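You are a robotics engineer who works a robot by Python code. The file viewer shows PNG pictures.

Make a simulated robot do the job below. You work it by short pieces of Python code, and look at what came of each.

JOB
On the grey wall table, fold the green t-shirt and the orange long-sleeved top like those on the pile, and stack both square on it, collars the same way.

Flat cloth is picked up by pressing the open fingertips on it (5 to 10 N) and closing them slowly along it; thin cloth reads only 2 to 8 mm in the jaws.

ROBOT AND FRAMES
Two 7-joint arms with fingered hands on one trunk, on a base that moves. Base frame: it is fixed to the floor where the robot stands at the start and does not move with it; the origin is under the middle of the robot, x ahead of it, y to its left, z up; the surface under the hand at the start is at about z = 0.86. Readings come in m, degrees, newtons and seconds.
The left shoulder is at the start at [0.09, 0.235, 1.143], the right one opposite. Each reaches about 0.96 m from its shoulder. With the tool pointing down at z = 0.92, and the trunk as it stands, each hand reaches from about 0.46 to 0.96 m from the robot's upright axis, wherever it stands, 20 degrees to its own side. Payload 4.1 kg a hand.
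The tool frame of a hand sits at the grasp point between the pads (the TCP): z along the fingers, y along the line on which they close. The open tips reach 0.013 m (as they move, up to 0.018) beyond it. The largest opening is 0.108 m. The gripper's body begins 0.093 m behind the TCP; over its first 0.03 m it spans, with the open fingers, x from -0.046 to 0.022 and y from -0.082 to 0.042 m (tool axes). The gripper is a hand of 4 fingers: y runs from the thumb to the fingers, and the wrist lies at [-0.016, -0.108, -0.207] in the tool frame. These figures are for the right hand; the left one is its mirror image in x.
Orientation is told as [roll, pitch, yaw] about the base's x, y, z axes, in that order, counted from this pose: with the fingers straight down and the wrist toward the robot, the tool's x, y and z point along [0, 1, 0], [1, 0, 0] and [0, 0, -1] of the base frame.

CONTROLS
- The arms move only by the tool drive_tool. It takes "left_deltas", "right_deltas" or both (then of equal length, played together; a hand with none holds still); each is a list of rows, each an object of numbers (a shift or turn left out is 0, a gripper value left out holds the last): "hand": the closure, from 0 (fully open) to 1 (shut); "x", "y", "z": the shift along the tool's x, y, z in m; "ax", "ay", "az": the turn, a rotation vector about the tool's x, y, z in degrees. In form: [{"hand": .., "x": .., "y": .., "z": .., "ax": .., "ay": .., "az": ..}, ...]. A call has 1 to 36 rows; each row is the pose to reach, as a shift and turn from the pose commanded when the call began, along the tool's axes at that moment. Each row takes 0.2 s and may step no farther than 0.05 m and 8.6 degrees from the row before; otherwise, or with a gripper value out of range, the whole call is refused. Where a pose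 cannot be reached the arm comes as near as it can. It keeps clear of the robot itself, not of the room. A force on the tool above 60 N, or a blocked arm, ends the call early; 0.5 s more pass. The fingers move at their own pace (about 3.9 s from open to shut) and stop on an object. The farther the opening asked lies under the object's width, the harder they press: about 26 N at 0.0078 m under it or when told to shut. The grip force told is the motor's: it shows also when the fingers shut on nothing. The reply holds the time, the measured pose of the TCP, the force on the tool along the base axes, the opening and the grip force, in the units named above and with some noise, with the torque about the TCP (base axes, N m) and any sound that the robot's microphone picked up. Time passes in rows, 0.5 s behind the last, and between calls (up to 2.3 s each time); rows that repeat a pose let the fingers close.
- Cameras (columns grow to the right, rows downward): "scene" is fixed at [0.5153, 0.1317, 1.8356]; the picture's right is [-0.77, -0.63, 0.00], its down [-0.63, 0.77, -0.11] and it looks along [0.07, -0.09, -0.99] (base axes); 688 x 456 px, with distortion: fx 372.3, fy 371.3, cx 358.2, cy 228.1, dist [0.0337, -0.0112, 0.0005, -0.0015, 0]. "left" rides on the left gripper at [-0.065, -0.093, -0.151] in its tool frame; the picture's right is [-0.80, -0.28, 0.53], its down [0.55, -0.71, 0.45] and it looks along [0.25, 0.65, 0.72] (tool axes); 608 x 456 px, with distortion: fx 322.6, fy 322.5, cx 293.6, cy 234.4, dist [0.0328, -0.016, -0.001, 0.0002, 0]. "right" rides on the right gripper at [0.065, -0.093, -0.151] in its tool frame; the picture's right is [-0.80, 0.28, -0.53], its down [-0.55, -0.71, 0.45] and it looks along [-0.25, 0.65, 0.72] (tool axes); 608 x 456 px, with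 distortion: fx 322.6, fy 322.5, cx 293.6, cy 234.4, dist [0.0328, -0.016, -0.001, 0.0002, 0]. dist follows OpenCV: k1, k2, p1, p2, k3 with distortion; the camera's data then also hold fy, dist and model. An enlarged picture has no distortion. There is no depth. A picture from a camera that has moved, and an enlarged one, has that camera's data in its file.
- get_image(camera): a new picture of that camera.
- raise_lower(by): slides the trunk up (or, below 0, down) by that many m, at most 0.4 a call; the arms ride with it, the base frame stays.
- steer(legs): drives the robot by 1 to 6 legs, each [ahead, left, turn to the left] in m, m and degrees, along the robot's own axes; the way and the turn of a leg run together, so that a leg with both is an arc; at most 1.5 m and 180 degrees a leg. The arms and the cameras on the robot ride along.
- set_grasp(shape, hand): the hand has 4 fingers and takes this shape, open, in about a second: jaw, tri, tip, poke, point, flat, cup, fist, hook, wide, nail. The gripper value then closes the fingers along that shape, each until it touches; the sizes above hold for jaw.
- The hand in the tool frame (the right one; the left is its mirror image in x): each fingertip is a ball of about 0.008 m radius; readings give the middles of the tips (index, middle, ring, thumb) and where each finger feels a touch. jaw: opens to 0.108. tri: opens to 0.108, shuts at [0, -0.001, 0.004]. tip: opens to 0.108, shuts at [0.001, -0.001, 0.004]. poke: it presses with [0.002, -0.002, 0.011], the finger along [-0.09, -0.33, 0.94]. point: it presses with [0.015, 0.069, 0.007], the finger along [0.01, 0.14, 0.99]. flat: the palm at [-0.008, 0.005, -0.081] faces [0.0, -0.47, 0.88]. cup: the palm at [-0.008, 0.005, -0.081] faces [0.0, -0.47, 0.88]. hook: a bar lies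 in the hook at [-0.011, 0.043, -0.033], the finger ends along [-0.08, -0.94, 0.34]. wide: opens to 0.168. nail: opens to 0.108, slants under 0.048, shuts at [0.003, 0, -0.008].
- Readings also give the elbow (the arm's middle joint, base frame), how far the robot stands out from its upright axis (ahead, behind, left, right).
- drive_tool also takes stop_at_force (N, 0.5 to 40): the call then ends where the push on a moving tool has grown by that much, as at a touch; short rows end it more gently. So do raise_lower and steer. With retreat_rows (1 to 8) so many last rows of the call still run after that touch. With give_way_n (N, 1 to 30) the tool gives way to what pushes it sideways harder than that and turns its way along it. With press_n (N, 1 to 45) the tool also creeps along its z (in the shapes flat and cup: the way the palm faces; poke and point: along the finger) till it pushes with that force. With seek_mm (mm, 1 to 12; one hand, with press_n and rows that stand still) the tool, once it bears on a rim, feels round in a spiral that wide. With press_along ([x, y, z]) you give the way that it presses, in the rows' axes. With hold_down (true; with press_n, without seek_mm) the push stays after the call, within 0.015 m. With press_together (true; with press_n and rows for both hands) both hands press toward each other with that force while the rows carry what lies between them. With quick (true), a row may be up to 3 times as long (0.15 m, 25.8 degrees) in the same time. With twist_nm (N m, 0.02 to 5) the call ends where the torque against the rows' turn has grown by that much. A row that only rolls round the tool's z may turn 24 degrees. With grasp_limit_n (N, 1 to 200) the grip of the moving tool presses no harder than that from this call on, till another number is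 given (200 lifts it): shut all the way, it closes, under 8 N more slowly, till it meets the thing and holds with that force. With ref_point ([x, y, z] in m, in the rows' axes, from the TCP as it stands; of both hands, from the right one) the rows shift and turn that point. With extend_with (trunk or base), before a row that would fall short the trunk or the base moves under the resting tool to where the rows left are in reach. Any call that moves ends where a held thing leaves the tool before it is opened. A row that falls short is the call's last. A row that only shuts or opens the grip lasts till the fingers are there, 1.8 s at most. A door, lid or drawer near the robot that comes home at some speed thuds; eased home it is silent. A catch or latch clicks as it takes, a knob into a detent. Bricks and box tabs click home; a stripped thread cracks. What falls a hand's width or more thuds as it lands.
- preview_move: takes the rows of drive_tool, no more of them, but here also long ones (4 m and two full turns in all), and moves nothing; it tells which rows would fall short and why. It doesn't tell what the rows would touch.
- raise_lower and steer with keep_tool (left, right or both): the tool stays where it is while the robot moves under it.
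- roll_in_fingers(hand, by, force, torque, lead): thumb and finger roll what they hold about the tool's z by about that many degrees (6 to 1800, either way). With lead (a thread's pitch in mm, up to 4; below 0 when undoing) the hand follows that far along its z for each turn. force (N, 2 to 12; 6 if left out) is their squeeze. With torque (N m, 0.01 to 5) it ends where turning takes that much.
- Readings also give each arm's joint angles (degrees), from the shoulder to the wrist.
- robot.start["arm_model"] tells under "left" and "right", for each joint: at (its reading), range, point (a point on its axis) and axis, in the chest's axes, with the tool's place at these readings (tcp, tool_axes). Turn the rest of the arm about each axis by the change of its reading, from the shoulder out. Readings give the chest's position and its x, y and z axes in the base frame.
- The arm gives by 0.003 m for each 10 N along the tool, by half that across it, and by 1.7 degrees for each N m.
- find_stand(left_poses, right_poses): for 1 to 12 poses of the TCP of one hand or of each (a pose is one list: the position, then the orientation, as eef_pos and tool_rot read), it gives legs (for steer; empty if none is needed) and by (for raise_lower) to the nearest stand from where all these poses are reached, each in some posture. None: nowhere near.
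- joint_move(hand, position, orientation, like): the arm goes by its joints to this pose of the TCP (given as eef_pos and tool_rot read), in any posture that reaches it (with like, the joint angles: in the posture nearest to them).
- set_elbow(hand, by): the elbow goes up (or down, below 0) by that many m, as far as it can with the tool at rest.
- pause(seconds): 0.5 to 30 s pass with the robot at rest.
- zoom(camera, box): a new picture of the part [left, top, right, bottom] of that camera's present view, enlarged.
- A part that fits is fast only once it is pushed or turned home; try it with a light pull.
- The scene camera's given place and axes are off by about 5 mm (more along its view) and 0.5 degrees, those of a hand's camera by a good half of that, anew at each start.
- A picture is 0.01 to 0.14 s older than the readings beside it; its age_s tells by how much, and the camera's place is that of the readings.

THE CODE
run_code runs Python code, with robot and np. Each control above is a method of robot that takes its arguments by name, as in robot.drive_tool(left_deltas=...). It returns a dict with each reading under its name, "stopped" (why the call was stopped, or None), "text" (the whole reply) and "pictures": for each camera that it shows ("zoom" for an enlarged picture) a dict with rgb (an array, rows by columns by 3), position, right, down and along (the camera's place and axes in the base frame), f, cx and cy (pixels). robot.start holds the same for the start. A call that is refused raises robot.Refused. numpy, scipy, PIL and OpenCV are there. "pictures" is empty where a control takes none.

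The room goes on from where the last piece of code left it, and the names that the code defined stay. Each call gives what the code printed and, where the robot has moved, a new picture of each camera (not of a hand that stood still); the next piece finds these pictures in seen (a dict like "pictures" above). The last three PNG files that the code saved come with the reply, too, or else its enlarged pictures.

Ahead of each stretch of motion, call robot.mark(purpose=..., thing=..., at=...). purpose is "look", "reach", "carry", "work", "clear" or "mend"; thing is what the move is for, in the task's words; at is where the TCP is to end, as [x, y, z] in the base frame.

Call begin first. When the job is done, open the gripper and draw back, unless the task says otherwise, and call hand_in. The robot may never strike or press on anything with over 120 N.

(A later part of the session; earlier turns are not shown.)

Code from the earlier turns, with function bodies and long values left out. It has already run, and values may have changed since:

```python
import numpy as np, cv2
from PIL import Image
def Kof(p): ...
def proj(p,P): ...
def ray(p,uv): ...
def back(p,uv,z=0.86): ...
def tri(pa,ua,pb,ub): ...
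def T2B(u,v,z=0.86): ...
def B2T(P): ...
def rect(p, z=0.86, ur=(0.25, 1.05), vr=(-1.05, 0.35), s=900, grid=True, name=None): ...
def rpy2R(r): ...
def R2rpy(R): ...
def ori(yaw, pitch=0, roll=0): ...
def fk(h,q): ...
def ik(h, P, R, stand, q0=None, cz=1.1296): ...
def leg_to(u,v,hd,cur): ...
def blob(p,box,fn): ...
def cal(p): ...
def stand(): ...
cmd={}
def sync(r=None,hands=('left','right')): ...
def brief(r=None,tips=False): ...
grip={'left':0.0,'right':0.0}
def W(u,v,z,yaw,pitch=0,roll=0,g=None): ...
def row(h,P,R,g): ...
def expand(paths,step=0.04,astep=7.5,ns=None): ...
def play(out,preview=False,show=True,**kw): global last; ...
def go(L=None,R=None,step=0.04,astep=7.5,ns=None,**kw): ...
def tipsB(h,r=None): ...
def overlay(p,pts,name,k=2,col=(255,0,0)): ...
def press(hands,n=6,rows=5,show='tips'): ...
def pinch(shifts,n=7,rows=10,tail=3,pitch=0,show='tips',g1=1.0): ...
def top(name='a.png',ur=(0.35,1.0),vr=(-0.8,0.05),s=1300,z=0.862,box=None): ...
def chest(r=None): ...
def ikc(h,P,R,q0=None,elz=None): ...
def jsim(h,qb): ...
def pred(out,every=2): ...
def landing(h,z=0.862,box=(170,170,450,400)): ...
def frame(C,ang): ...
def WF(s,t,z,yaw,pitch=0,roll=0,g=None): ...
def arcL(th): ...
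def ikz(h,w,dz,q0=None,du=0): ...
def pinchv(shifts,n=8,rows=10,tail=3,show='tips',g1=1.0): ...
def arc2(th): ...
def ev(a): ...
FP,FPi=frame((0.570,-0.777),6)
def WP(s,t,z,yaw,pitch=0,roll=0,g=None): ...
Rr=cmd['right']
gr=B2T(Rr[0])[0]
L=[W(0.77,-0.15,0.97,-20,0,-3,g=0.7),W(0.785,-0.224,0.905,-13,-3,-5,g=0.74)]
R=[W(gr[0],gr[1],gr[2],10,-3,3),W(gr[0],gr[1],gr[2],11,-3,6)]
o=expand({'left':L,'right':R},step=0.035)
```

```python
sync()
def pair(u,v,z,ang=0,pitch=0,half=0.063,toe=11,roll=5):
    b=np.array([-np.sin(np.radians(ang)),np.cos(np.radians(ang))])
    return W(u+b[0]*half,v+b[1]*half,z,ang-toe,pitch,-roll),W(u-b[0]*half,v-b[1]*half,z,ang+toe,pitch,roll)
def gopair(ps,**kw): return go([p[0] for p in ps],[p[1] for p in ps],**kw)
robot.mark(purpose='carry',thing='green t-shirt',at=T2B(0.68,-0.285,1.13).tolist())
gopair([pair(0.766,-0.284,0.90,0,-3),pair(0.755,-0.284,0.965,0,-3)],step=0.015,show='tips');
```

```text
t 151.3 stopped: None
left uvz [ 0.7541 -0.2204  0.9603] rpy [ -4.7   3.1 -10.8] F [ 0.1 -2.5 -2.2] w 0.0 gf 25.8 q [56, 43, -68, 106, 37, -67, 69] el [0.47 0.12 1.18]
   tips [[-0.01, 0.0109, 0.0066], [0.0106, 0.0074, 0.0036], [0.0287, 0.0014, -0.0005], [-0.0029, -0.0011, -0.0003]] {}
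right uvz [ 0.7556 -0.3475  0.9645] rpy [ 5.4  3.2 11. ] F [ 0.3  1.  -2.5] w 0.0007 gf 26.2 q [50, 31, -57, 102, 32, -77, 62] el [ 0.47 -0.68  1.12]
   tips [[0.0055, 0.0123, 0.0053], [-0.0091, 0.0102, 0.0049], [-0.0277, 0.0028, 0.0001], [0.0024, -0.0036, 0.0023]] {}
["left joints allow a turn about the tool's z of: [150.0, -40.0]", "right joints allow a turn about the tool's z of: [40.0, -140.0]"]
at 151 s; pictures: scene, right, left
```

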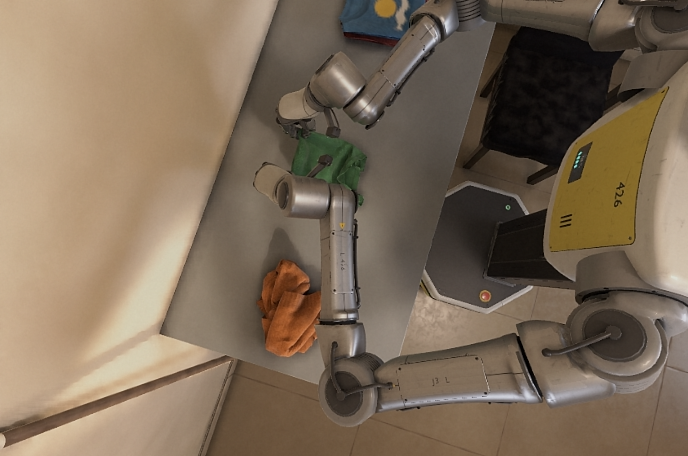

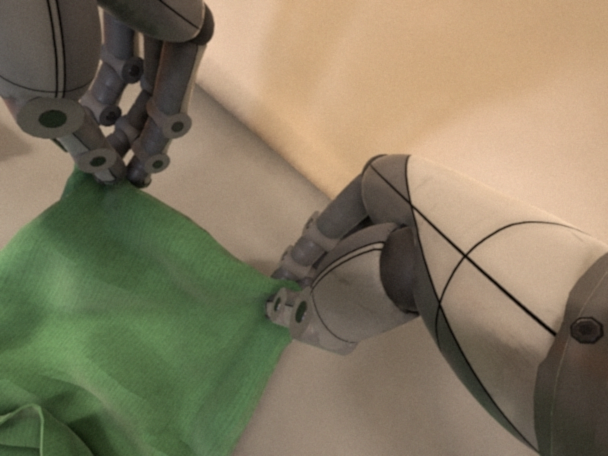

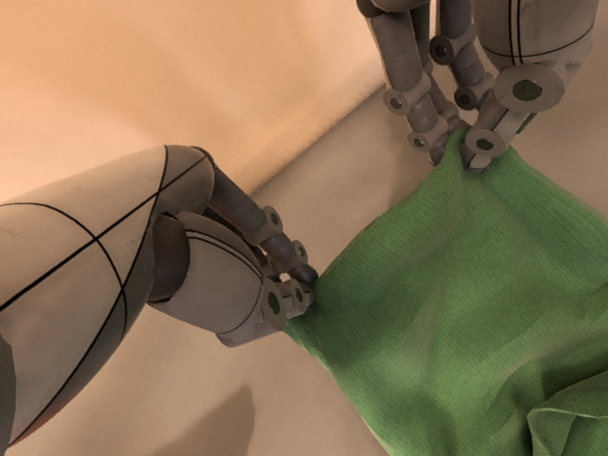

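```python
robot.zoom(camera='right',box=[40,110,200,230]);robot.zoom(camera='left',box=[250,240,370,350]);robot.zoom(camera='left',box=[400,90,540,200]);
```

```text
at 154 s; pictures: 168_zoom.png, 169_zoom.png, 170_zoom.png
```

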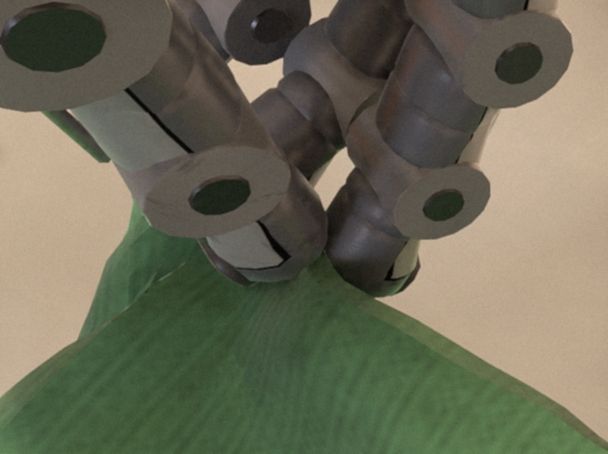

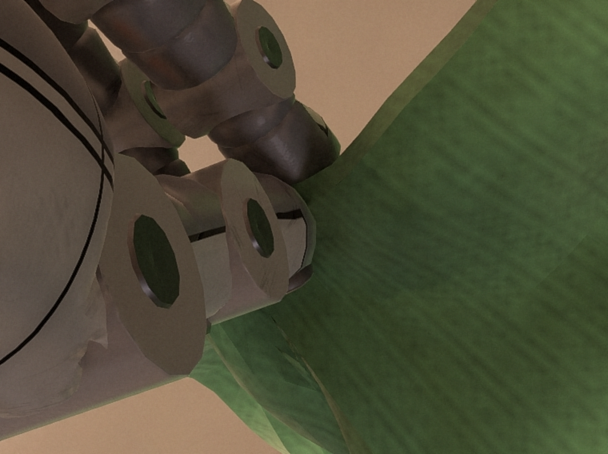

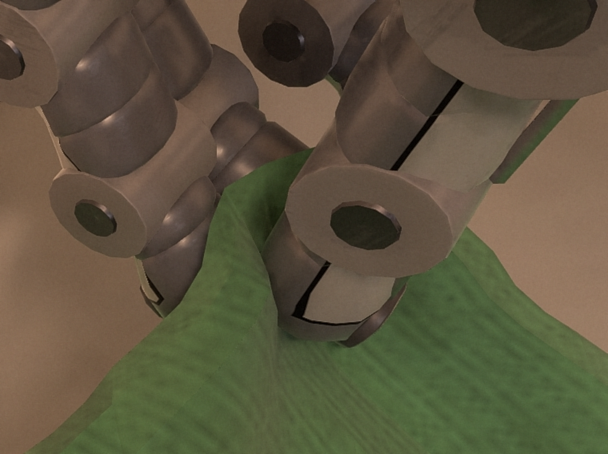

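```python
sync()
gopair([pair(0.72,-0.284,1.04,0,-3,half=0.062),pair(0.69,-0.284,1.09,0,0,half=0.062),pair(0.68,-0.284,1.135,0,3,half=0.062)],step=0.018,show='tips');
robot.zoom(camera='scene',box=[250,60,430,230]);
```

```text
t 159.1 stopped: None
left uvz [ 0.6807 -0.2213  1.1354] rpy [ -5.1  -2.7 -11.3] F [-0.6  0.1 -2.4] w 0.0 gf 26.5 q [64, 53, -59, 131, 46, -83, 78] el [0.47 0.16 1.26]
   tips [[-0.01, 0.0109, 0.0066], [0.0106, 0.0074, 0.0036], [0.0287, 0.0014, -0.0005], [-0.0029, -0.0011, -0.0003]] {}
right uvz [ 0.6793 -0.3451  1.1349] rpy [ 4.9 -3.1 11.2] F [ 1.4 -0.3 -1.3] w 0.0006 gf 26.6 q [57, 36, -49, 127, 38, -99, 72] el [ 0.5  -0.69  1.17]
   tips [[0.0055, 0.0123, 0.0053], [-0.0091, 0.0102, 0.0049], [-0.0277, 0.0028, 0.0001], [0.0024, -0.0036, 0.0023]] {}
["left joints allow a turn about the tool's z of: [240.0, -60.0]", "right joints allow a turn about the tool's z of: [60.0, -240.0]"]
at 159 s; pictures: scene, right, left, 172_zoom.png
```

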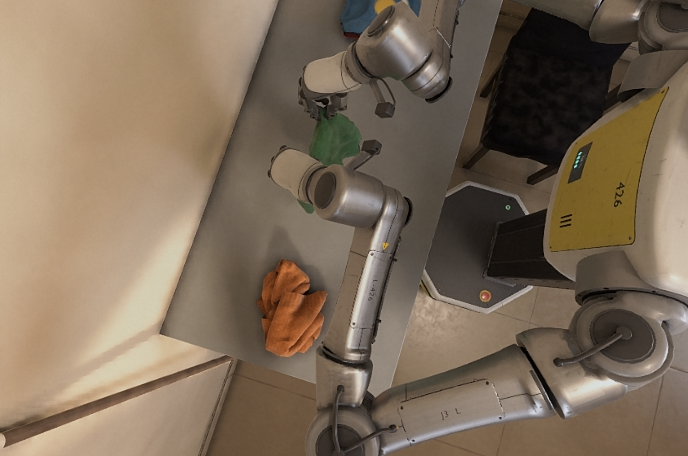

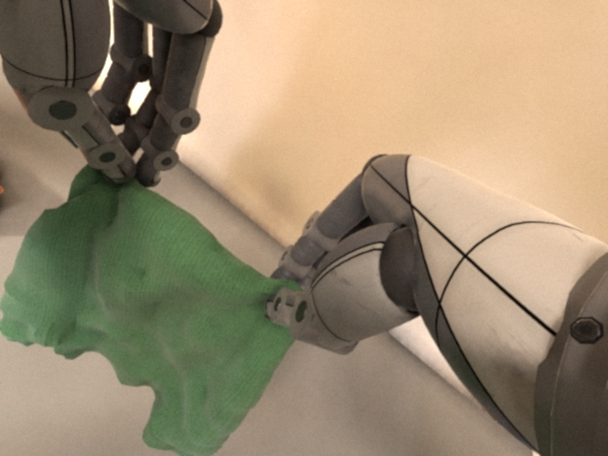

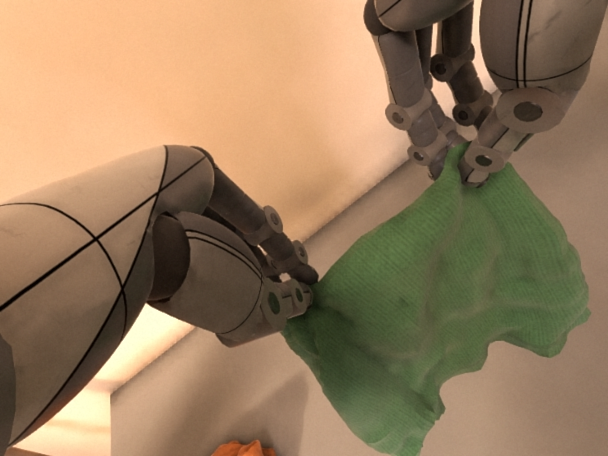

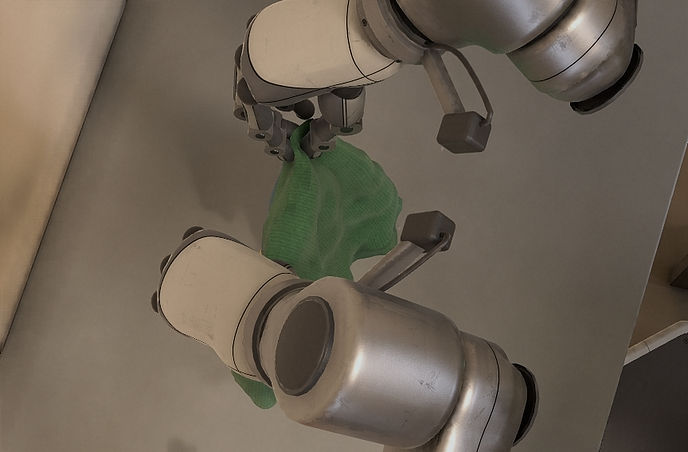

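```python
pl,pr,ps=seen['left'],seen['right'],cal(seen['scene'])
for a,b in (([490,343],[153,392]),([555,357],[150,445]),([444,412],[72,355]),([590,312],[215,455]),([420,452],[5,335])):
    P,e=tri(pl,a,pr,b);print(a,b,B2T(P).round(3),round(e,4))
for z in (0.92,0.96,1.0): print(z,B2T(back(ps,[[309,212],[361,135],[358,150]],z)).round(3))
Image.fromarray(np.hstack([cv2.resize(pr['rgb'][130:456,0:330],None,fx=2.5,fy=2.5,interpolation=cv2.INTER_CUBIC),cv2.resize(pl['rgb'][130:456,278:608],None,fx=2.5,fy=2.5,interpolation=cv2.INTER_CUBIC)])).save('a.png')
```

```text
[490, 343] [153, 392] [[ 0.658 -0.322  0.897]] 0.0042
[555, 357] [150, 445] [[ 0.618 -0.349  0.915]] 0.0004
[444, 412] [72, 355] [[ 0.636 -0.242  0.917]] 0.0023
[590, 312] [215, 455] [[ 0.636 -0.405  0.912]] 0.0138
[420, 452] [5, 335] [[ 0.612 -0.21   0.978]] 0.0024
0.92 [[ 0.691 -0.169  0.92 ]
 [ 0.625 -0.397  0.92 ]
 [ 0.621 -0.357  0.92 ]]
0.96 [[ 0.684 -0.164  0.96 ]
 [ 0.621 -0.382  0.96 ]
 [ 0.617 -0.344  0.96 ]]
1.0 [[ 0.677 -0.16   1.   ]
 [ 0.617 -0.368  1.   ]
 [ 0.613 -0.331  1.   ]]
at 159 s; pictures: a.png
```

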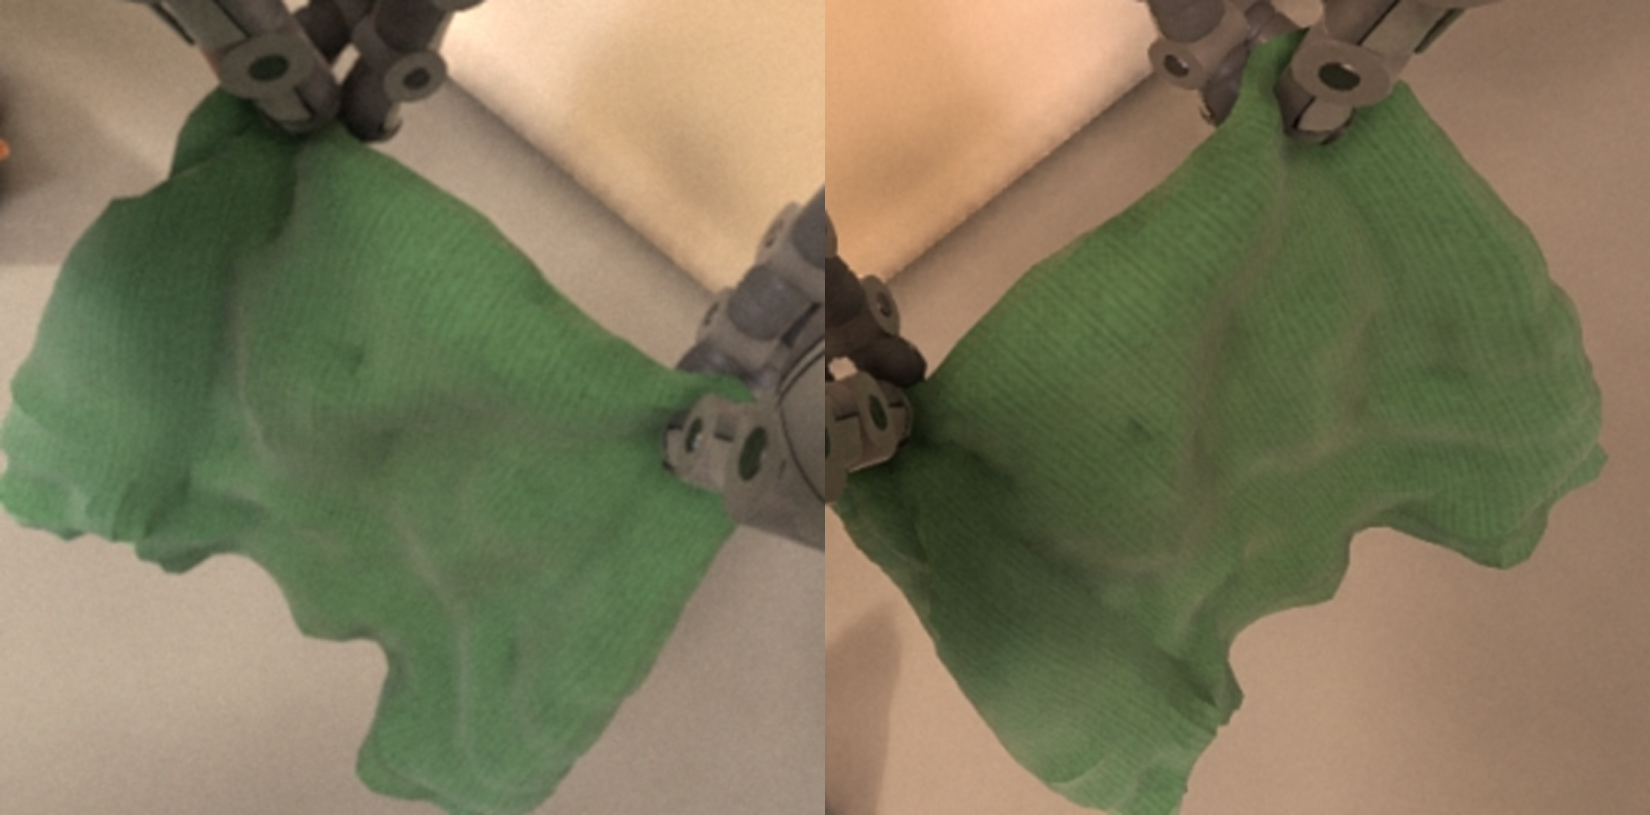

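```python
def pairP(s,t,z,pitch=0,half=0.062,toe=11,roll=5,ang=0):
    p=FP(s,t);return pair(p[0],p[1],z,6+ang,pitch,half,toe,roll)
robot.mark(purpose='carry',thing='green t-shirt',at=pairP(0.28,0,1.14)[0][0].tolist())
last=robot.steer(legs=[[0,0,-21]]);brief();sync();print(stand())
ps=[pair(0.74,-0.60,1.16,-8,12,half=0.062),pairP(0.26,0.03,1.16,20),pairP(0.28,0,1.14,24)]
o=expand({'left':[p[0] for p in ps],'right':[p[1] for p in ps]},step=0.02,astep=4);pred(o,6);play(o,preview=True);
```

```text
t 161.5 stopped: None
left uvz [ 0.6736 -0.4397  1.1352] rpy [ -5.1  -2.6 -32.2] F [-1.8 -2.2 -0.8] w 0.0 gf 26.3 q [64, 53, -59, 131, 46, -83, 78] el [ 0.61 -0.01  1.26]
right uvz [ 0.6291 -0.5553  1.1347] rpy [ 4.9 -3.1 -9.7] F [ 0.2 -1.  -1. ] w 0.0006 gf 25.5 q [57, 36, -49, 127, 38, -99, 72] el [ 0.33 -0.82  1.17]
(np.float64(0.08073656597241882), np.float64(-0.3100616985617238), np.float64(-21.0))
left 0 [ 0.683 -0.452  1.138] [ 65.  51. -60. 128.  44. -84.  79.] 0.0 [ 0.62 -0.03  1.26]
left 6 [ 0.739 -0.526  1.157] [ 71.  40. -64. 113.  35. -87.  85.] 0.0 [ 0.63 -0.11  1.26]
left 12 [ 0.793 -0.613  1.16 ] [ 78.  26. -69.  91.  27. -86.  91.] 0.0 [ 0.62 -0.22  1.27]
left 18 [ 0.842 -0.686  1.14 ] [ 82.  12. -76.  64.  21. -77.  95.] 0.0 [ 0.59 -0.3   1.27]
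right 0 [ 0.642 -0.569  1.138] [ 57.  37. -48. 125.  38. -94.  68.] 0.0 [ 0.33 -0.82  1.18]
right 6 [ 0.719 -0.648  1.157] [ 57.  42. -43. 110.  45. -74.  46.] 0.0 [ 0.31 -0.85  1.19]
right 12 [ 0.794 -0.737  1.16 ] [ 60.  42. -38.  87.  62. -57.  15.] 0.0 [ 0.32 -0.85  1.21]
right 18 [ 0.855 -0.809  1.14 ] [ 65.  35. -30.  58.  79. -51. -21.] 0.0 [ 0.36 -0.81  1.22]
19 rows; every row is in reach
left fingertips at the last pose, as now bent (base frame): [[1.054, -0.32, 1.14], [1.045, -0.301, 1.139], [1.034, -0.286, 1.139], [1.04, -0.317, 1.14]]
right fingertips at the last pose, as now bent (base frame): [[1.105, -0.41, 1.141], [1.113, -0.421, 1.139], [1.119, -0.441, 1.139], [1.095, -0.422, 1.137]]
at 162 s; pictures: scene, right, left
```

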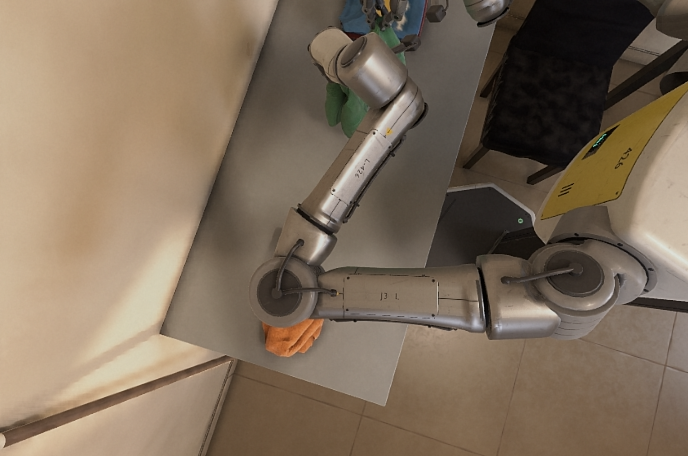

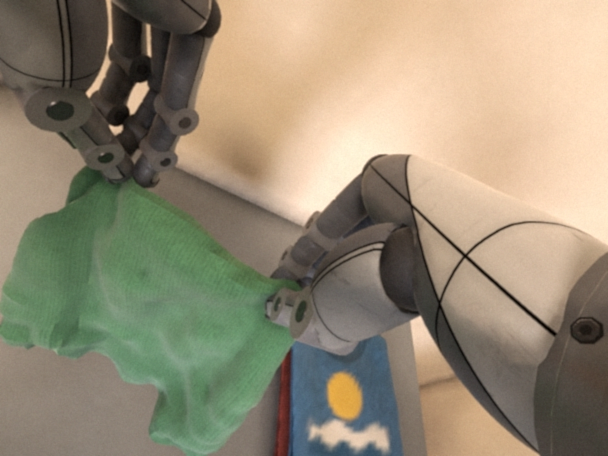

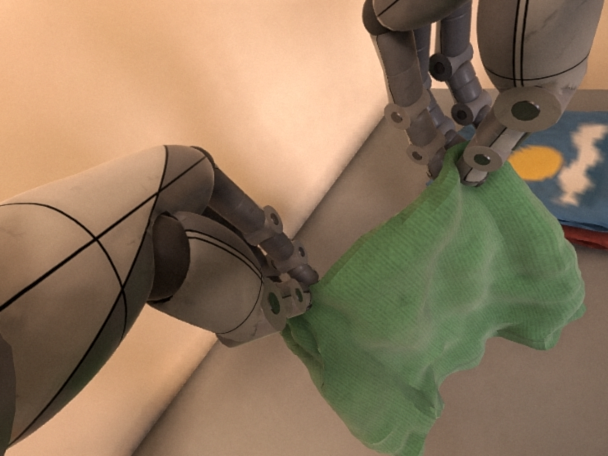

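```python
print('sun',B2T(back(seen['right'],[[345,395]],0.896)).round(4),B2T(back(seen['left'],[[535,163]],0.896)).round(4))
play(o);
```

```text
sun [[ 0.6654 -0.7639  0.896 ]] [[ 0.6646 -0.7638  0.896 ]]
t 167.4 stopped: None
left uvz [ 0.842  -0.6861  1.1402] rpy [ -4.9 -24.1  -5. ] F [-0.  -1.1  0.2] w 0.0 gf 25.7 q [81, 12, -74, 66, 19, -78, 94] el [ 0.59 -0.3   1.26]
right uvz [ 0.8555 -0.8108  1.1395] rpy [  4.9 -24.   16.8] F [ 1.3 -0.7 -0.4] w 0.0005 gf 25.7 q [65, 38, -35, 61, 81, -48, -18] el [ 0.35 -0.82  1.23]
["left joints allow a turn about the tool's z of: [80.0, -40.0]", "right joints allow a turn about the tool's z of: [30.0, -20.0]"]
at 167 s; pictures: scene, right, left
```

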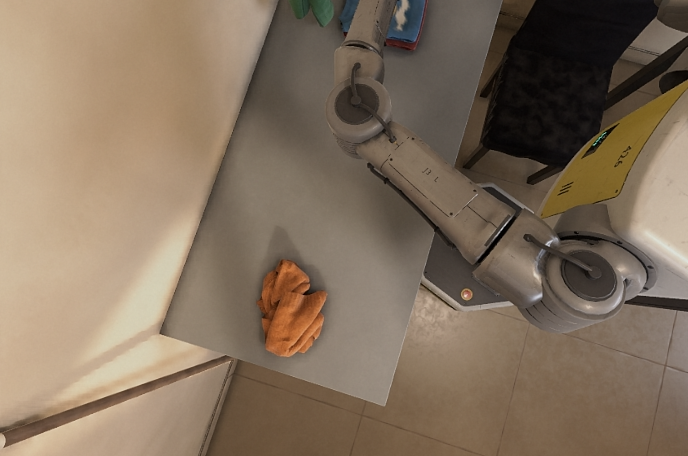

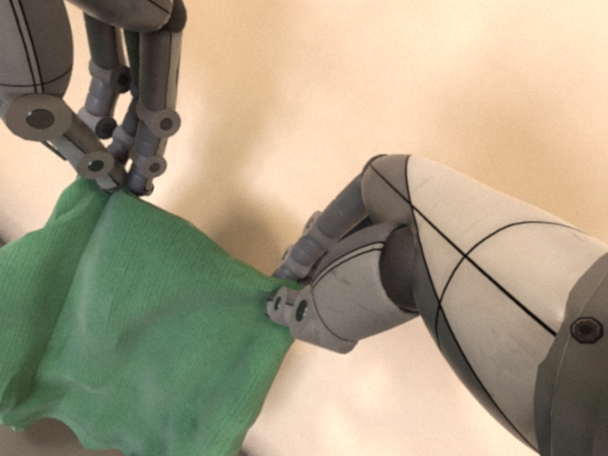

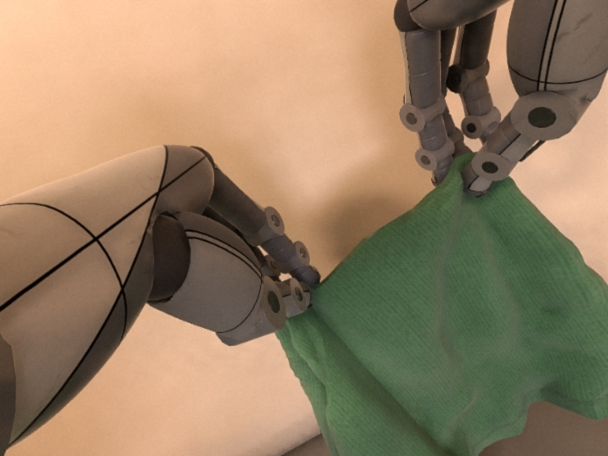

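```python
robot.mark(purpose='carry',thing='green t-shirt',at=pairP(0.015,0,0.93)[0][0].tolist())
ps=[pairP(0.275,0,1.108,24),pairP(0.20,0,1.098,24),pairP(0.12,0,1.055,24)]
o=expand({'left':[p[0] for p in ps],'right':[p[1] for p in ps]},step=0.016,astep=4)
play(o);robot.zoom(camera='scene',box=[270,0,430,106]);
```

```text
t 171.7 stopped: None
left uvz [ 0.6825 -0.7027  1.0548] rpy [ -4.9 -24.   -5. ] F [ 0.1 -2.1 -0.7] w 0.0 gf 26.0 q [73, 6, -80, 82, 11, -96, 107] el [ 0.56 -0.32  1.2 ]
right uvz [ 0.695  -0.8254  1.0549] rpy [  4.9 -24.   17.2] F [ 1.3 -2.4 -0.7] w 0.0005 gf 26.1 q [39, 54, -31, 96, 76, -41, -6] el [ 0.19 -0.9   1.16]
["left joints allow a turn about the tool's z of: [100.0, -50.0]", "right joints allow a turn about the tool's z of: [30.0, -160.0]"]
at 172 s; pictures: scene, right, left, 180_zoom.png
```

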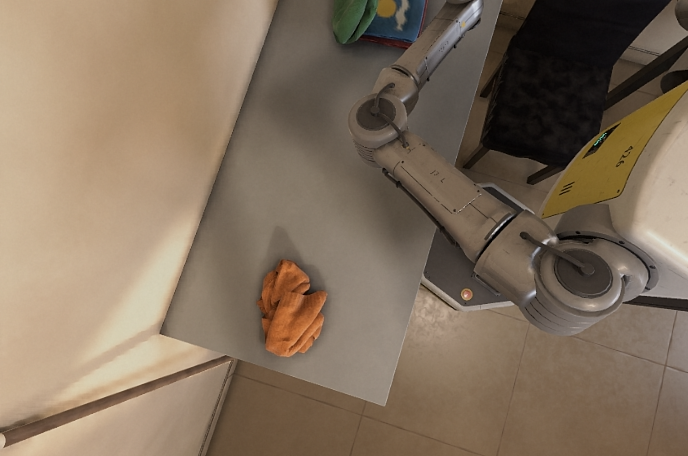

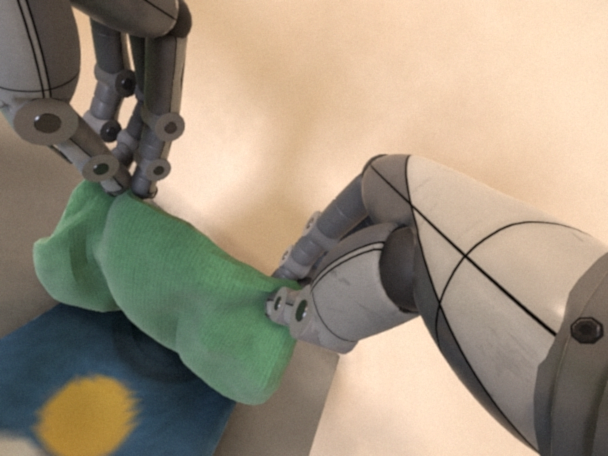

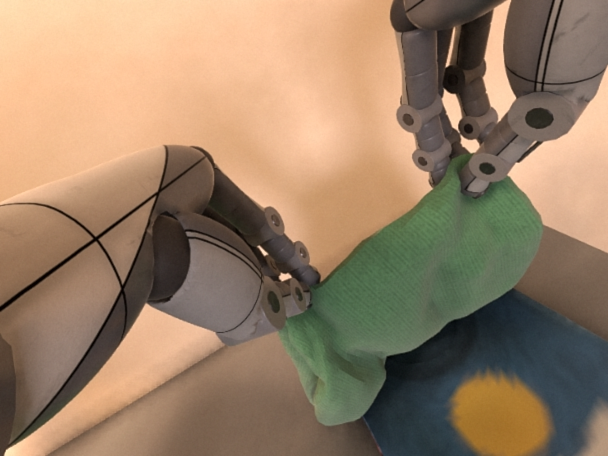

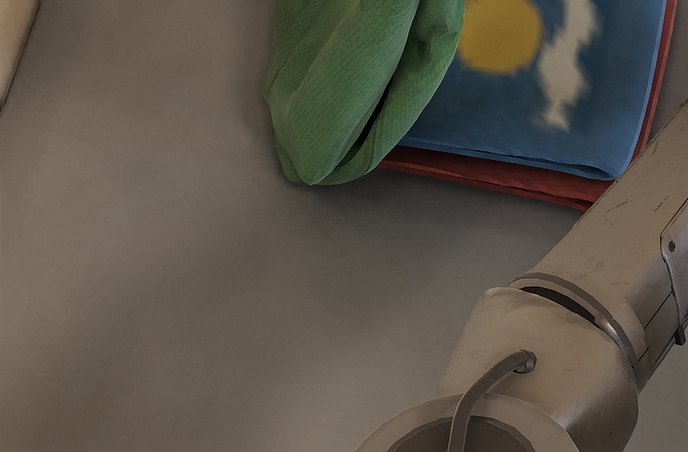

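```python
ps=[pairP(0.06,-0.008,1.0,24),pairP(0.025,-0.008,0.96,24),pairP(0.012,-0.005,0.932,24)]
o=expand({'left':[p[0] for p in ps],'right':[p[1] for p in ps]},step=0.016,astep=4);pred(o,20)
play(o);robot.zoom(camera='scene',box=[290,0,450,106]);
```

```text
left 0 [ 0.673 -0.705  1.046] [ 72.   5. -81.  81.  11. -96. 108.] 0.0 [ 0.56 -0.32  1.19]
left 11 [ 0.576 -0.719  0.932] [ 63.  -5. -91.  74.   5. -98. 117.] 0.0 [ 0.49 -0.35  1.12]
right 0 [ 0.686 -0.828  1.046] [ 37.  54. -31.  96.  76. -40.  -7.] 0.0 [ 0.18 -0.9   1.15]
right 11 [ 0.589 -0.842  0.932] [ 20.  58. -29. 101.  80. -30. -19.] 0.0 [ 0.08 -0.9   1.12]
t 174.8 stopped: None
left uvz [ 0.5754 -0.7191  0.932 ] rpy [ -4.9 -24.1  -5. ] F [-2.8  0.6  2.1] w 0.0 gf 26.2 q [71, -4, -99, 77, 15, -98, 126] el [ 0.51 -0.36  1.16]
right uvz [ 0.5886 -0.8419  0.9316] rpy [  4.9 -24.1  17.2] F [ 2.2 -1.5  0.6] w 0.0005 gf 26.0 q [20, 58, -29, 102, 80, -30, -18] el [ 0.08 -0.9   1.12]
["left joints allow a turn about the tool's z of: [150.0, -30.0]", "right joints allow a turn about the tool's z of: [30.0, -170.0]"]
at 175 s; pictures: scene, right, left, 183_zoom.png
```

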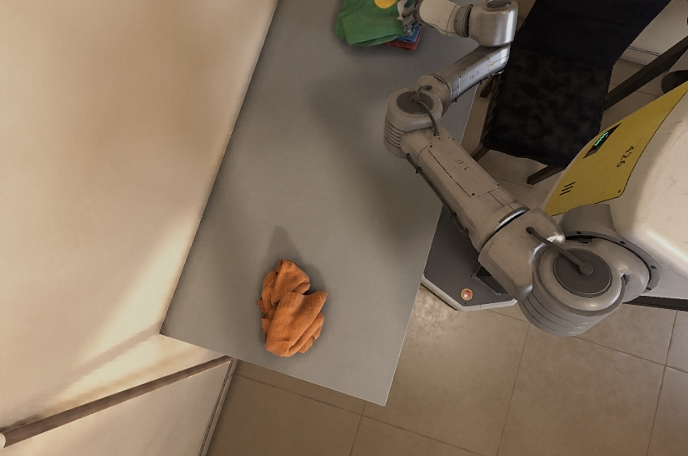

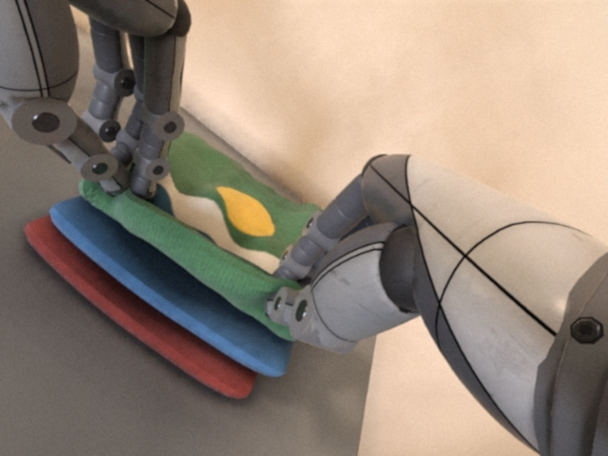

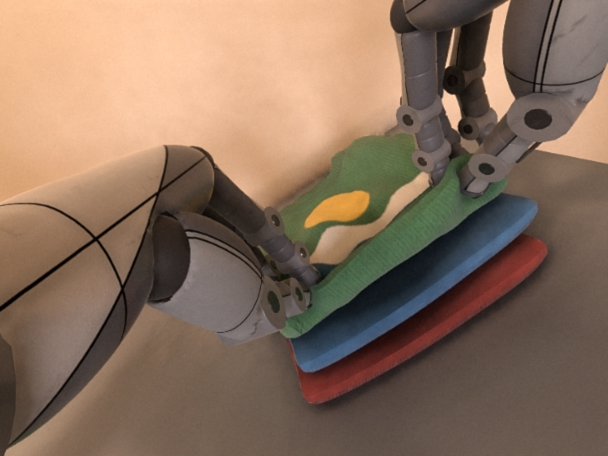

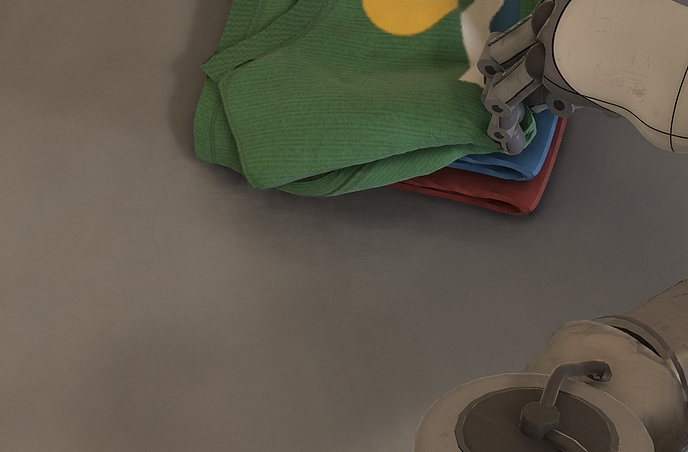

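```python
def pileview(extra=(),z=0.91,name='a.png',s=1700):
    zs=robot.zoom(camera='scene',box=[300,0,450,99])['pictures']['zoom']
    ims=[]
    for p in [cal(zs)]+list(extra):
        im=rect(p,z=z,ur=(0.5,0.87),vr=(-0.95,-0.58),s=s)
        pts=np.array([FP(a,b) for a,b in ((0,0.086),(0.19,0.086),(0.21,0.048),(0.21,-0.048),(0.19,-0.086),(0,-0.086))])
        cv2.polylines(im,[np.stack([(-0.58-pts[:,1])*s,(0.87-pts[:,0])*s],1).astype(np.int32)],True,(255,0,255),1)
        ims.append(im)
    Image.fromarray(np.hstack(ims)).save(name)
pileview([seen['left'],seen['right']],z=0.915)
```

```text
at 177 s; pictures: a.png
```

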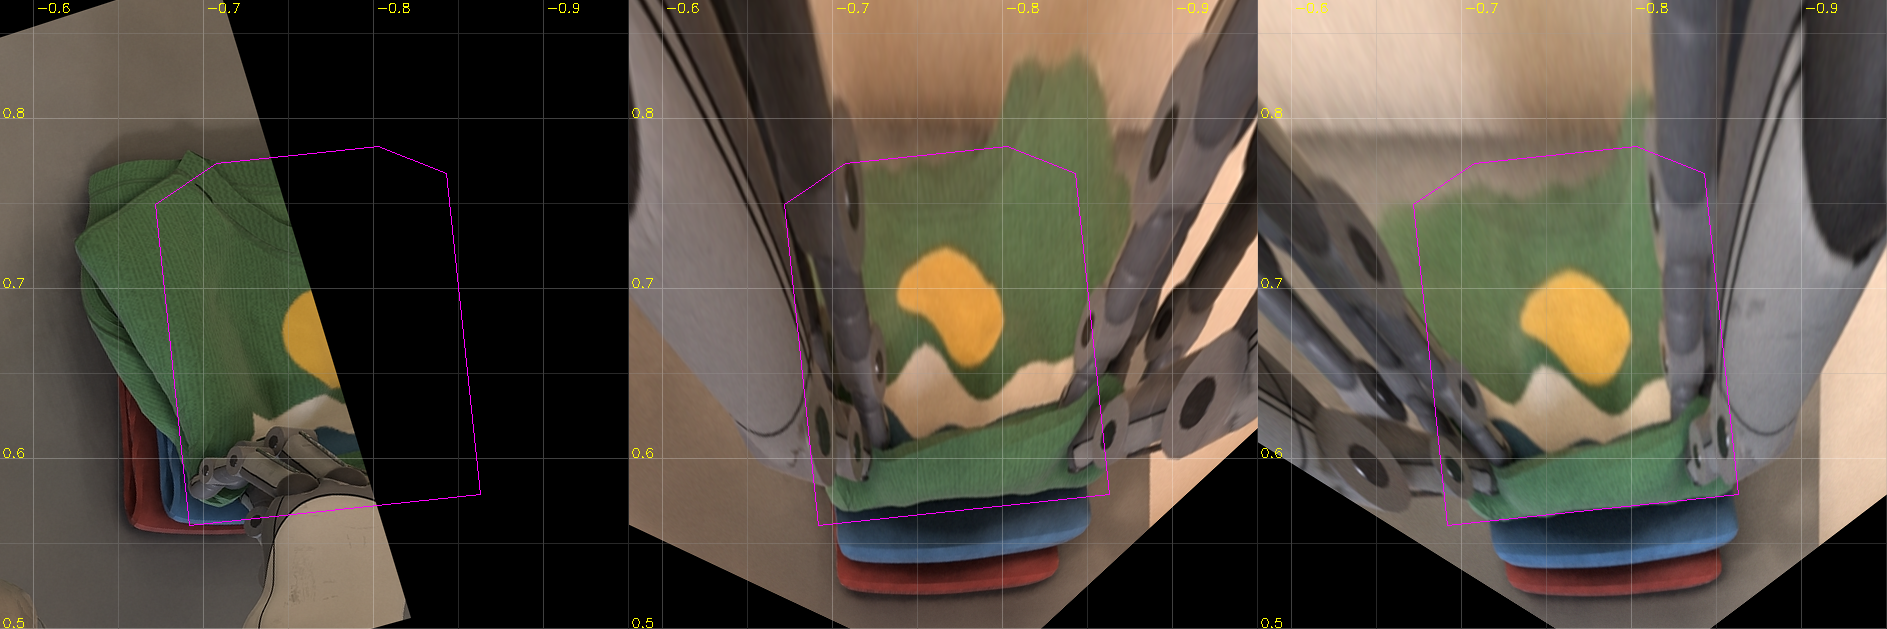

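```python
def gp(p,g): return tuple((w[0],w[1],g) for w in p)
robot.mark(purpose='clear',thing='green t-shirt',at=pairP(0.0,0,1.05)[0][0].tolist())
ps=[gp(pairP(0.010,-0.003,0.922,22),1.0),gp(pairP(-0.006,-0.003,0.922,20),0.7),gp(pairP(-0.02,-0.003,0.94,16),0.66)]
L=[p[0] for p in ps]+[WP(0.02,0.10,1.0,-25,5,-5,g=0.66),WP(0.08,0.16,1.05,-45,-5,0,g=0.66)]
R=[p[1] for p in ps]+[WP(0.02,-0.08,1.0,15,5,5,g=0.66),WP(0.10,-0.09,1.06,15,-8,0,g=0.66)]
o=expand({'left':L,'right':R},ns=[2,6,3,0,0],step=0.03);pred(o,6);play(o,preview=True)
play(o);pileview([seen['left'],seen['right']],z=0.915)
```

```text
left 0 [ 0.575 -0.718  0.927] [ 70.  -4. -98.  77.  15. -97. 126.] 0.0 [ 0.51 -0.36  1.16]
left 6 [ 0.561 -0.719  0.922] [ 70.  -5. -97.  77.  17. -97. 125.] 0.0 [ 0.51 -0.36  1.16]
left 12 [ 0.568 -0.69   0.98 ] [ 73.   8. -88.  95.  26. -93. 115.] 0.0 [ 0.57 -0.31  1.19]
left 17 [ 0.633 -0.61   1.05 ] [ 78.  28. -79. 106.  48. -77.  80.] 0.0 [ 0.63 -0.2   1.27]
right 0 [ 0.588 -0.841  0.927] [ 20.  57. -30. 101.  79. -31. -18.] 0.0 [ 0.09 -0.9   1.12]
right 6 [ 0.573 -0.842  0.922] [ 19.  58. -30. 102.  77. -33. -15.] 0.0 [ 0.08 -0.9   1.12]
right 12 [ 0.584 -0.851  0.98 ] [ 31.  62. -33. 102.  79. -49.  -8.] 0.0 [ 0.12 -0.92  1.17]
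right 17 [ 0.679 -0.856  1.06 ] [ 58.  52. -44.  82.  77. -72.  -7.] 0.0 [ 0.27 -0.89  1.23]
18 rows; every row is in reach
left fingertips at the last pose, as now bent (base frame): [[0.823, -0.336, 1.043], [0.828, -0.314, 1.045], [0.826, -0.296, 1.05], [0.816, -0.325, 1.049]]
right fingertips at the last pose, as now bent (base frame): [[0.959, -0.52, 1.052], [0.966, -0.532, 1.053], [0.975, -0.551, 1.059], [0.949, -0.534, 1.058]]
t 182.0 stopped: None
left uvz [ 0.6336 -0.6088  1.0489] rpy [ -0.1   5.1 -39. ] F [-0.8 -0.3 -0.3] w 0.0349 gf 0.1 q [83, 30, -84, 107, 51, -73, 84] el [ 0.63 -0.2   1.3 ]
right uvz [ 0.6799 -0.855   1.0592] rpy [ 0.3  7.9 21.1] F [ 0.2 -1.3  0.3] w 0.0353 gf 0.1 q [58, 52, -44, 84, 77, -72, -6] el [ 0.27 -0.89  1.23]
["left joints allow a turn about the tool's z of: [150.0, -130.0]", "right joints allow a turn about the tool's z of: [160.0, -50.0]"]
at 182 s; pictures: scene, right, left, a.png
```

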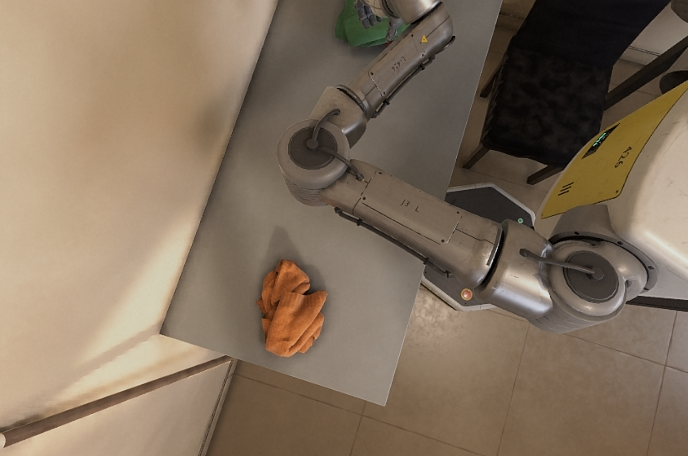

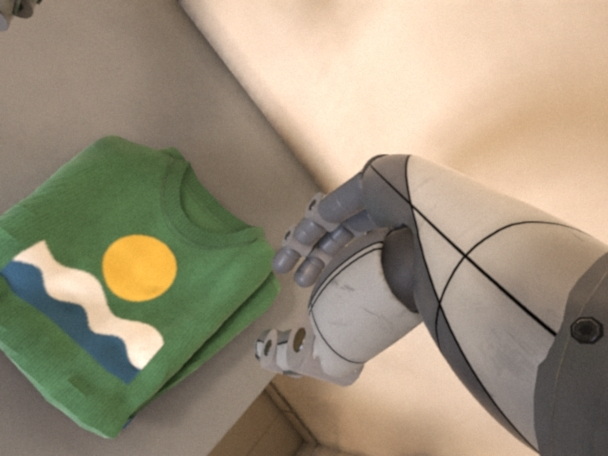

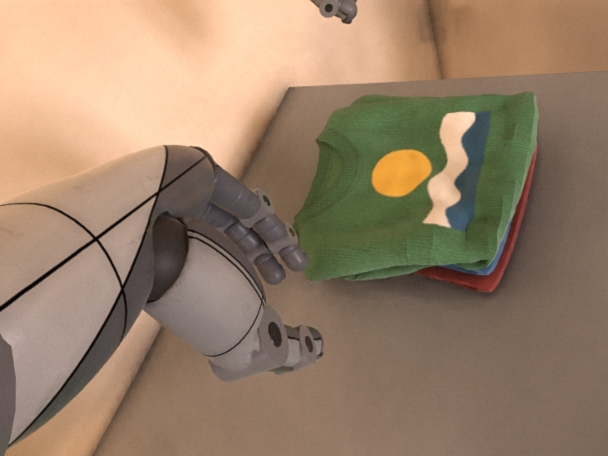

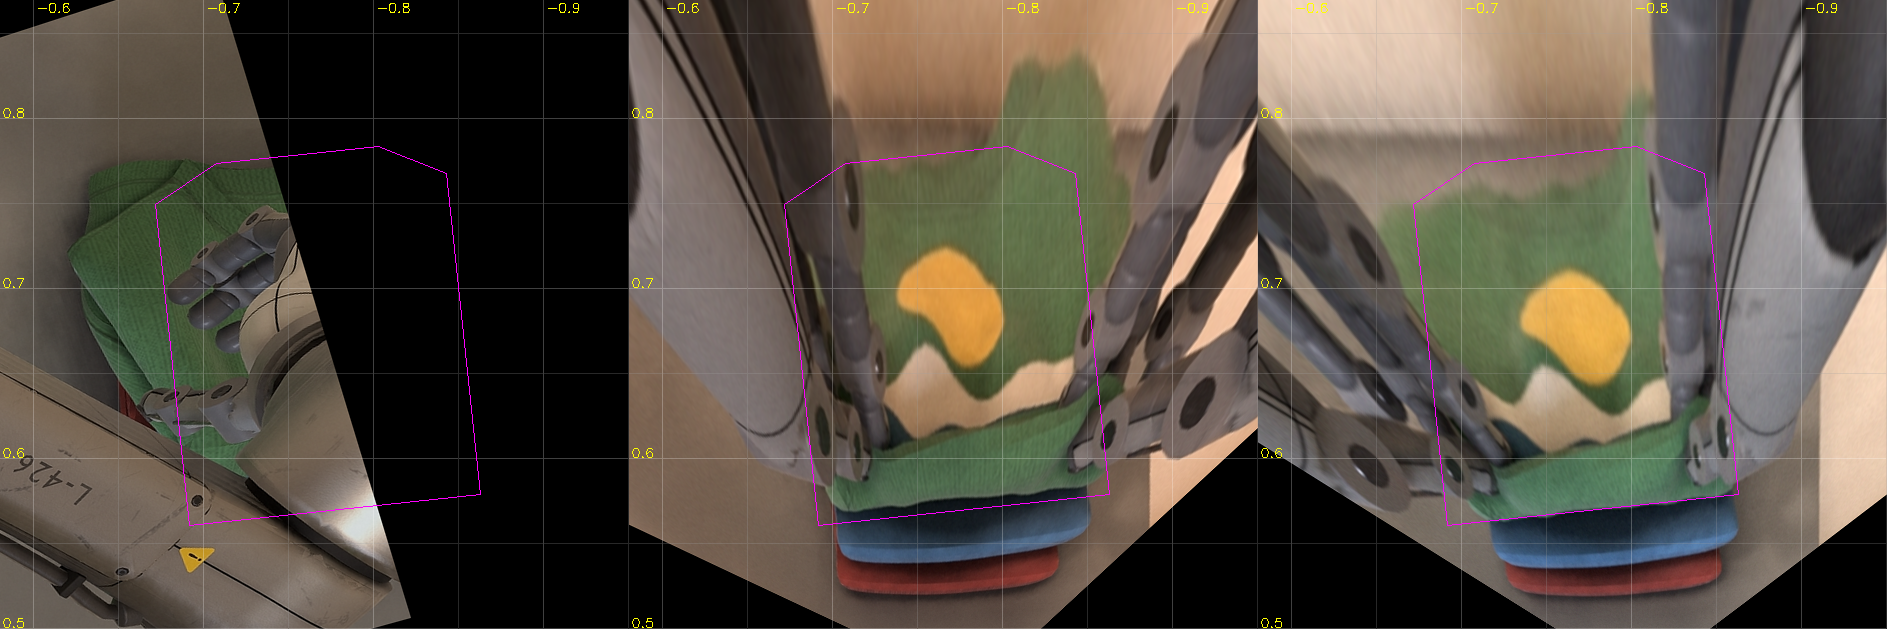

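```python
zl=robot.zoom(camera='left',box=[270,60,570,310])['pictures']['zoom'];zr=robot.zoom(camera='right',box=[0,110,320,456])['pictures']['zoom']
pileview([zl,zr],z=0.915)
Image.fromarray(zl['rgb']).save('b.png')
for a,b in (([308,280],[112,135]),([490,268],[-5,215]),([532,93],[113,437]),([316,140],[262,237])):
    P,e=tri(seen['left'],a,seen['right'],b);print(a,b,B2T(P).round(3),round(e,4))
P,e=tri(seen['left'],[401,173],seen['right'],[139,268]);print('sun',B2T(P).round(3),e)
```

```text
[308, 280] [112, 135] [[ 0.73  -0.634  0.894]] 0.0028
[490, 268] [-5, 215] [[ 0.584 -0.689  0.935]] 0.0424
[532, 93] [113, 437] [[ 0.576 -0.863  0.921]] 0.0026
[316, 140] [262, 237] [[ 0.796 -0.812  0.904]] 0.0135
sun [[ 0.663 -0.77   0.919]] 0.00473897753359263
at 182 s; pictures: a.png, b.png
```

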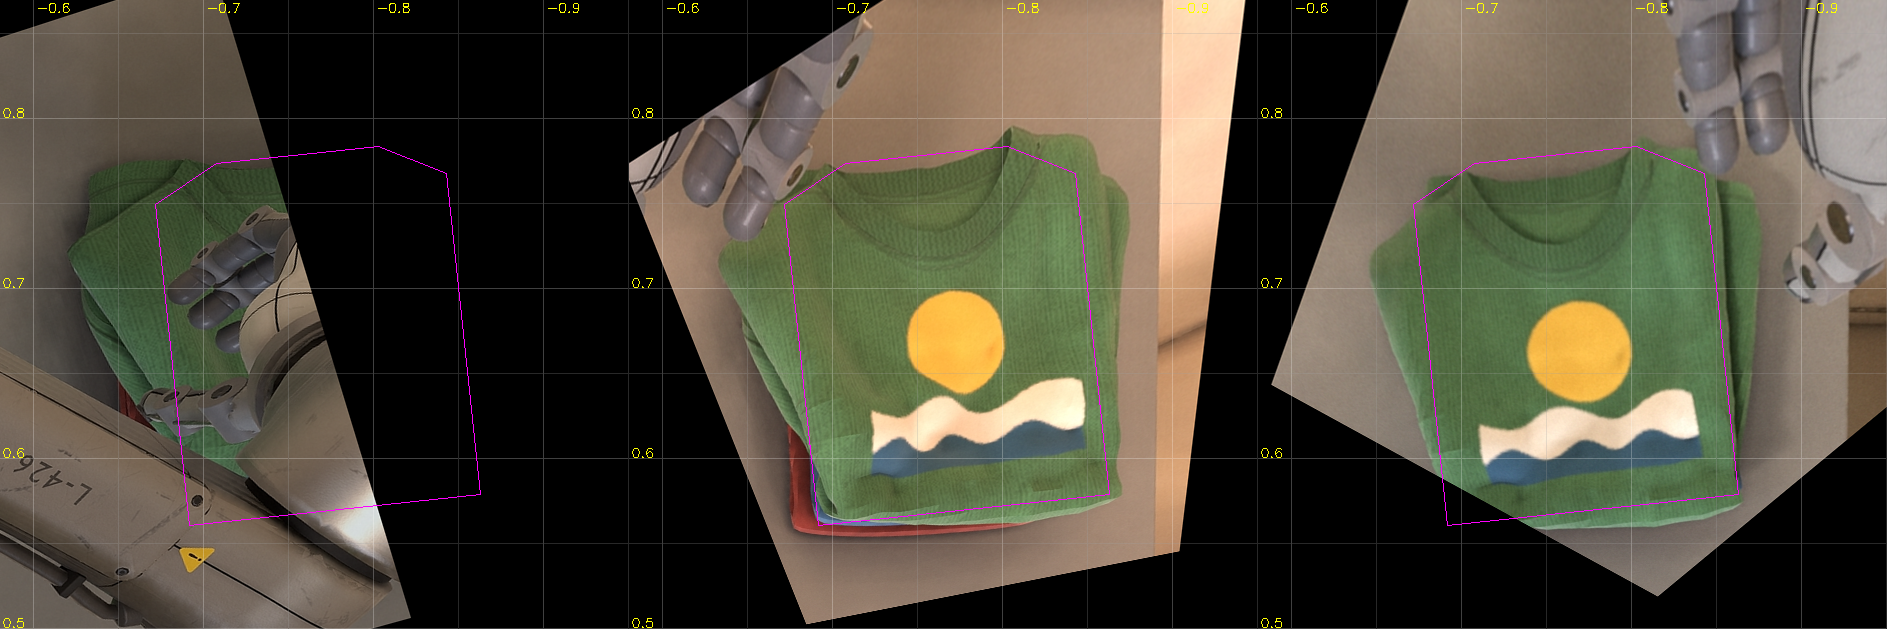

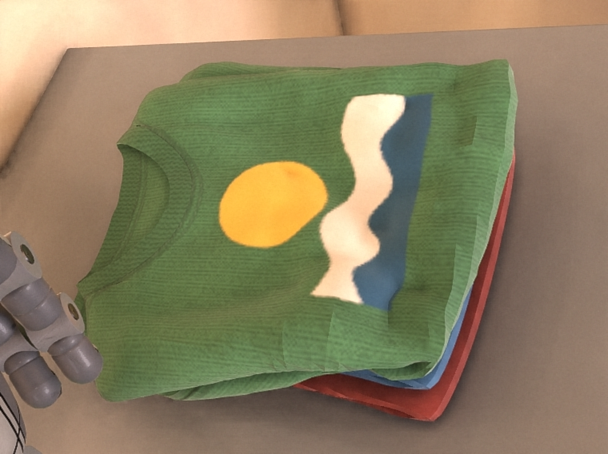

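```python
robot.mark(purpose='mend',thing='green t-shirt',at=WP(0.17,0.27,0.90,-90)[0].tolist())
last=robot.set_grasp(shape='flat',hand='left');brief(tips=True);grip['left']=0.0;sync()
```

```text
t 182.9 stopped: None
left uvz [ 0.6334 -0.6091  1.0491] rpy [ -0.1   5.1 -39. ] F [-0.8 -0.3 -0.2] w 0.1037 gf 0.1 q [83, 30, -84, 107, 50, -73, 84] el [ 0.63 -0.2   1.3 ]
   tips [[-0.0123, 0.1008, -0.0224], [0.0118, 0.1118, -0.0175], [0.0346, 0.0997, -0.0186], [-0.014, 0.0515, -0.0278]] {}
right uvz [ 0.6795 -0.8553  1.0592] rpy [ 0.3  7.8 21.1] F [ 0.4 -1.4  0.3] w 0.0353 gf 0.1 q [58, 52, -44, 84, 77, -72, -6] el [ 0.27 -0.89  1.23]
   tips [[0.0092, 0.0257, 0.0034], [-0.0102, 0.0258, 0.0037], [-0.0286, 0.0251, -0.0003], [-0.0024, -0.0266, 0.0028]] {}
at 183 s; pictures: scene, left
```

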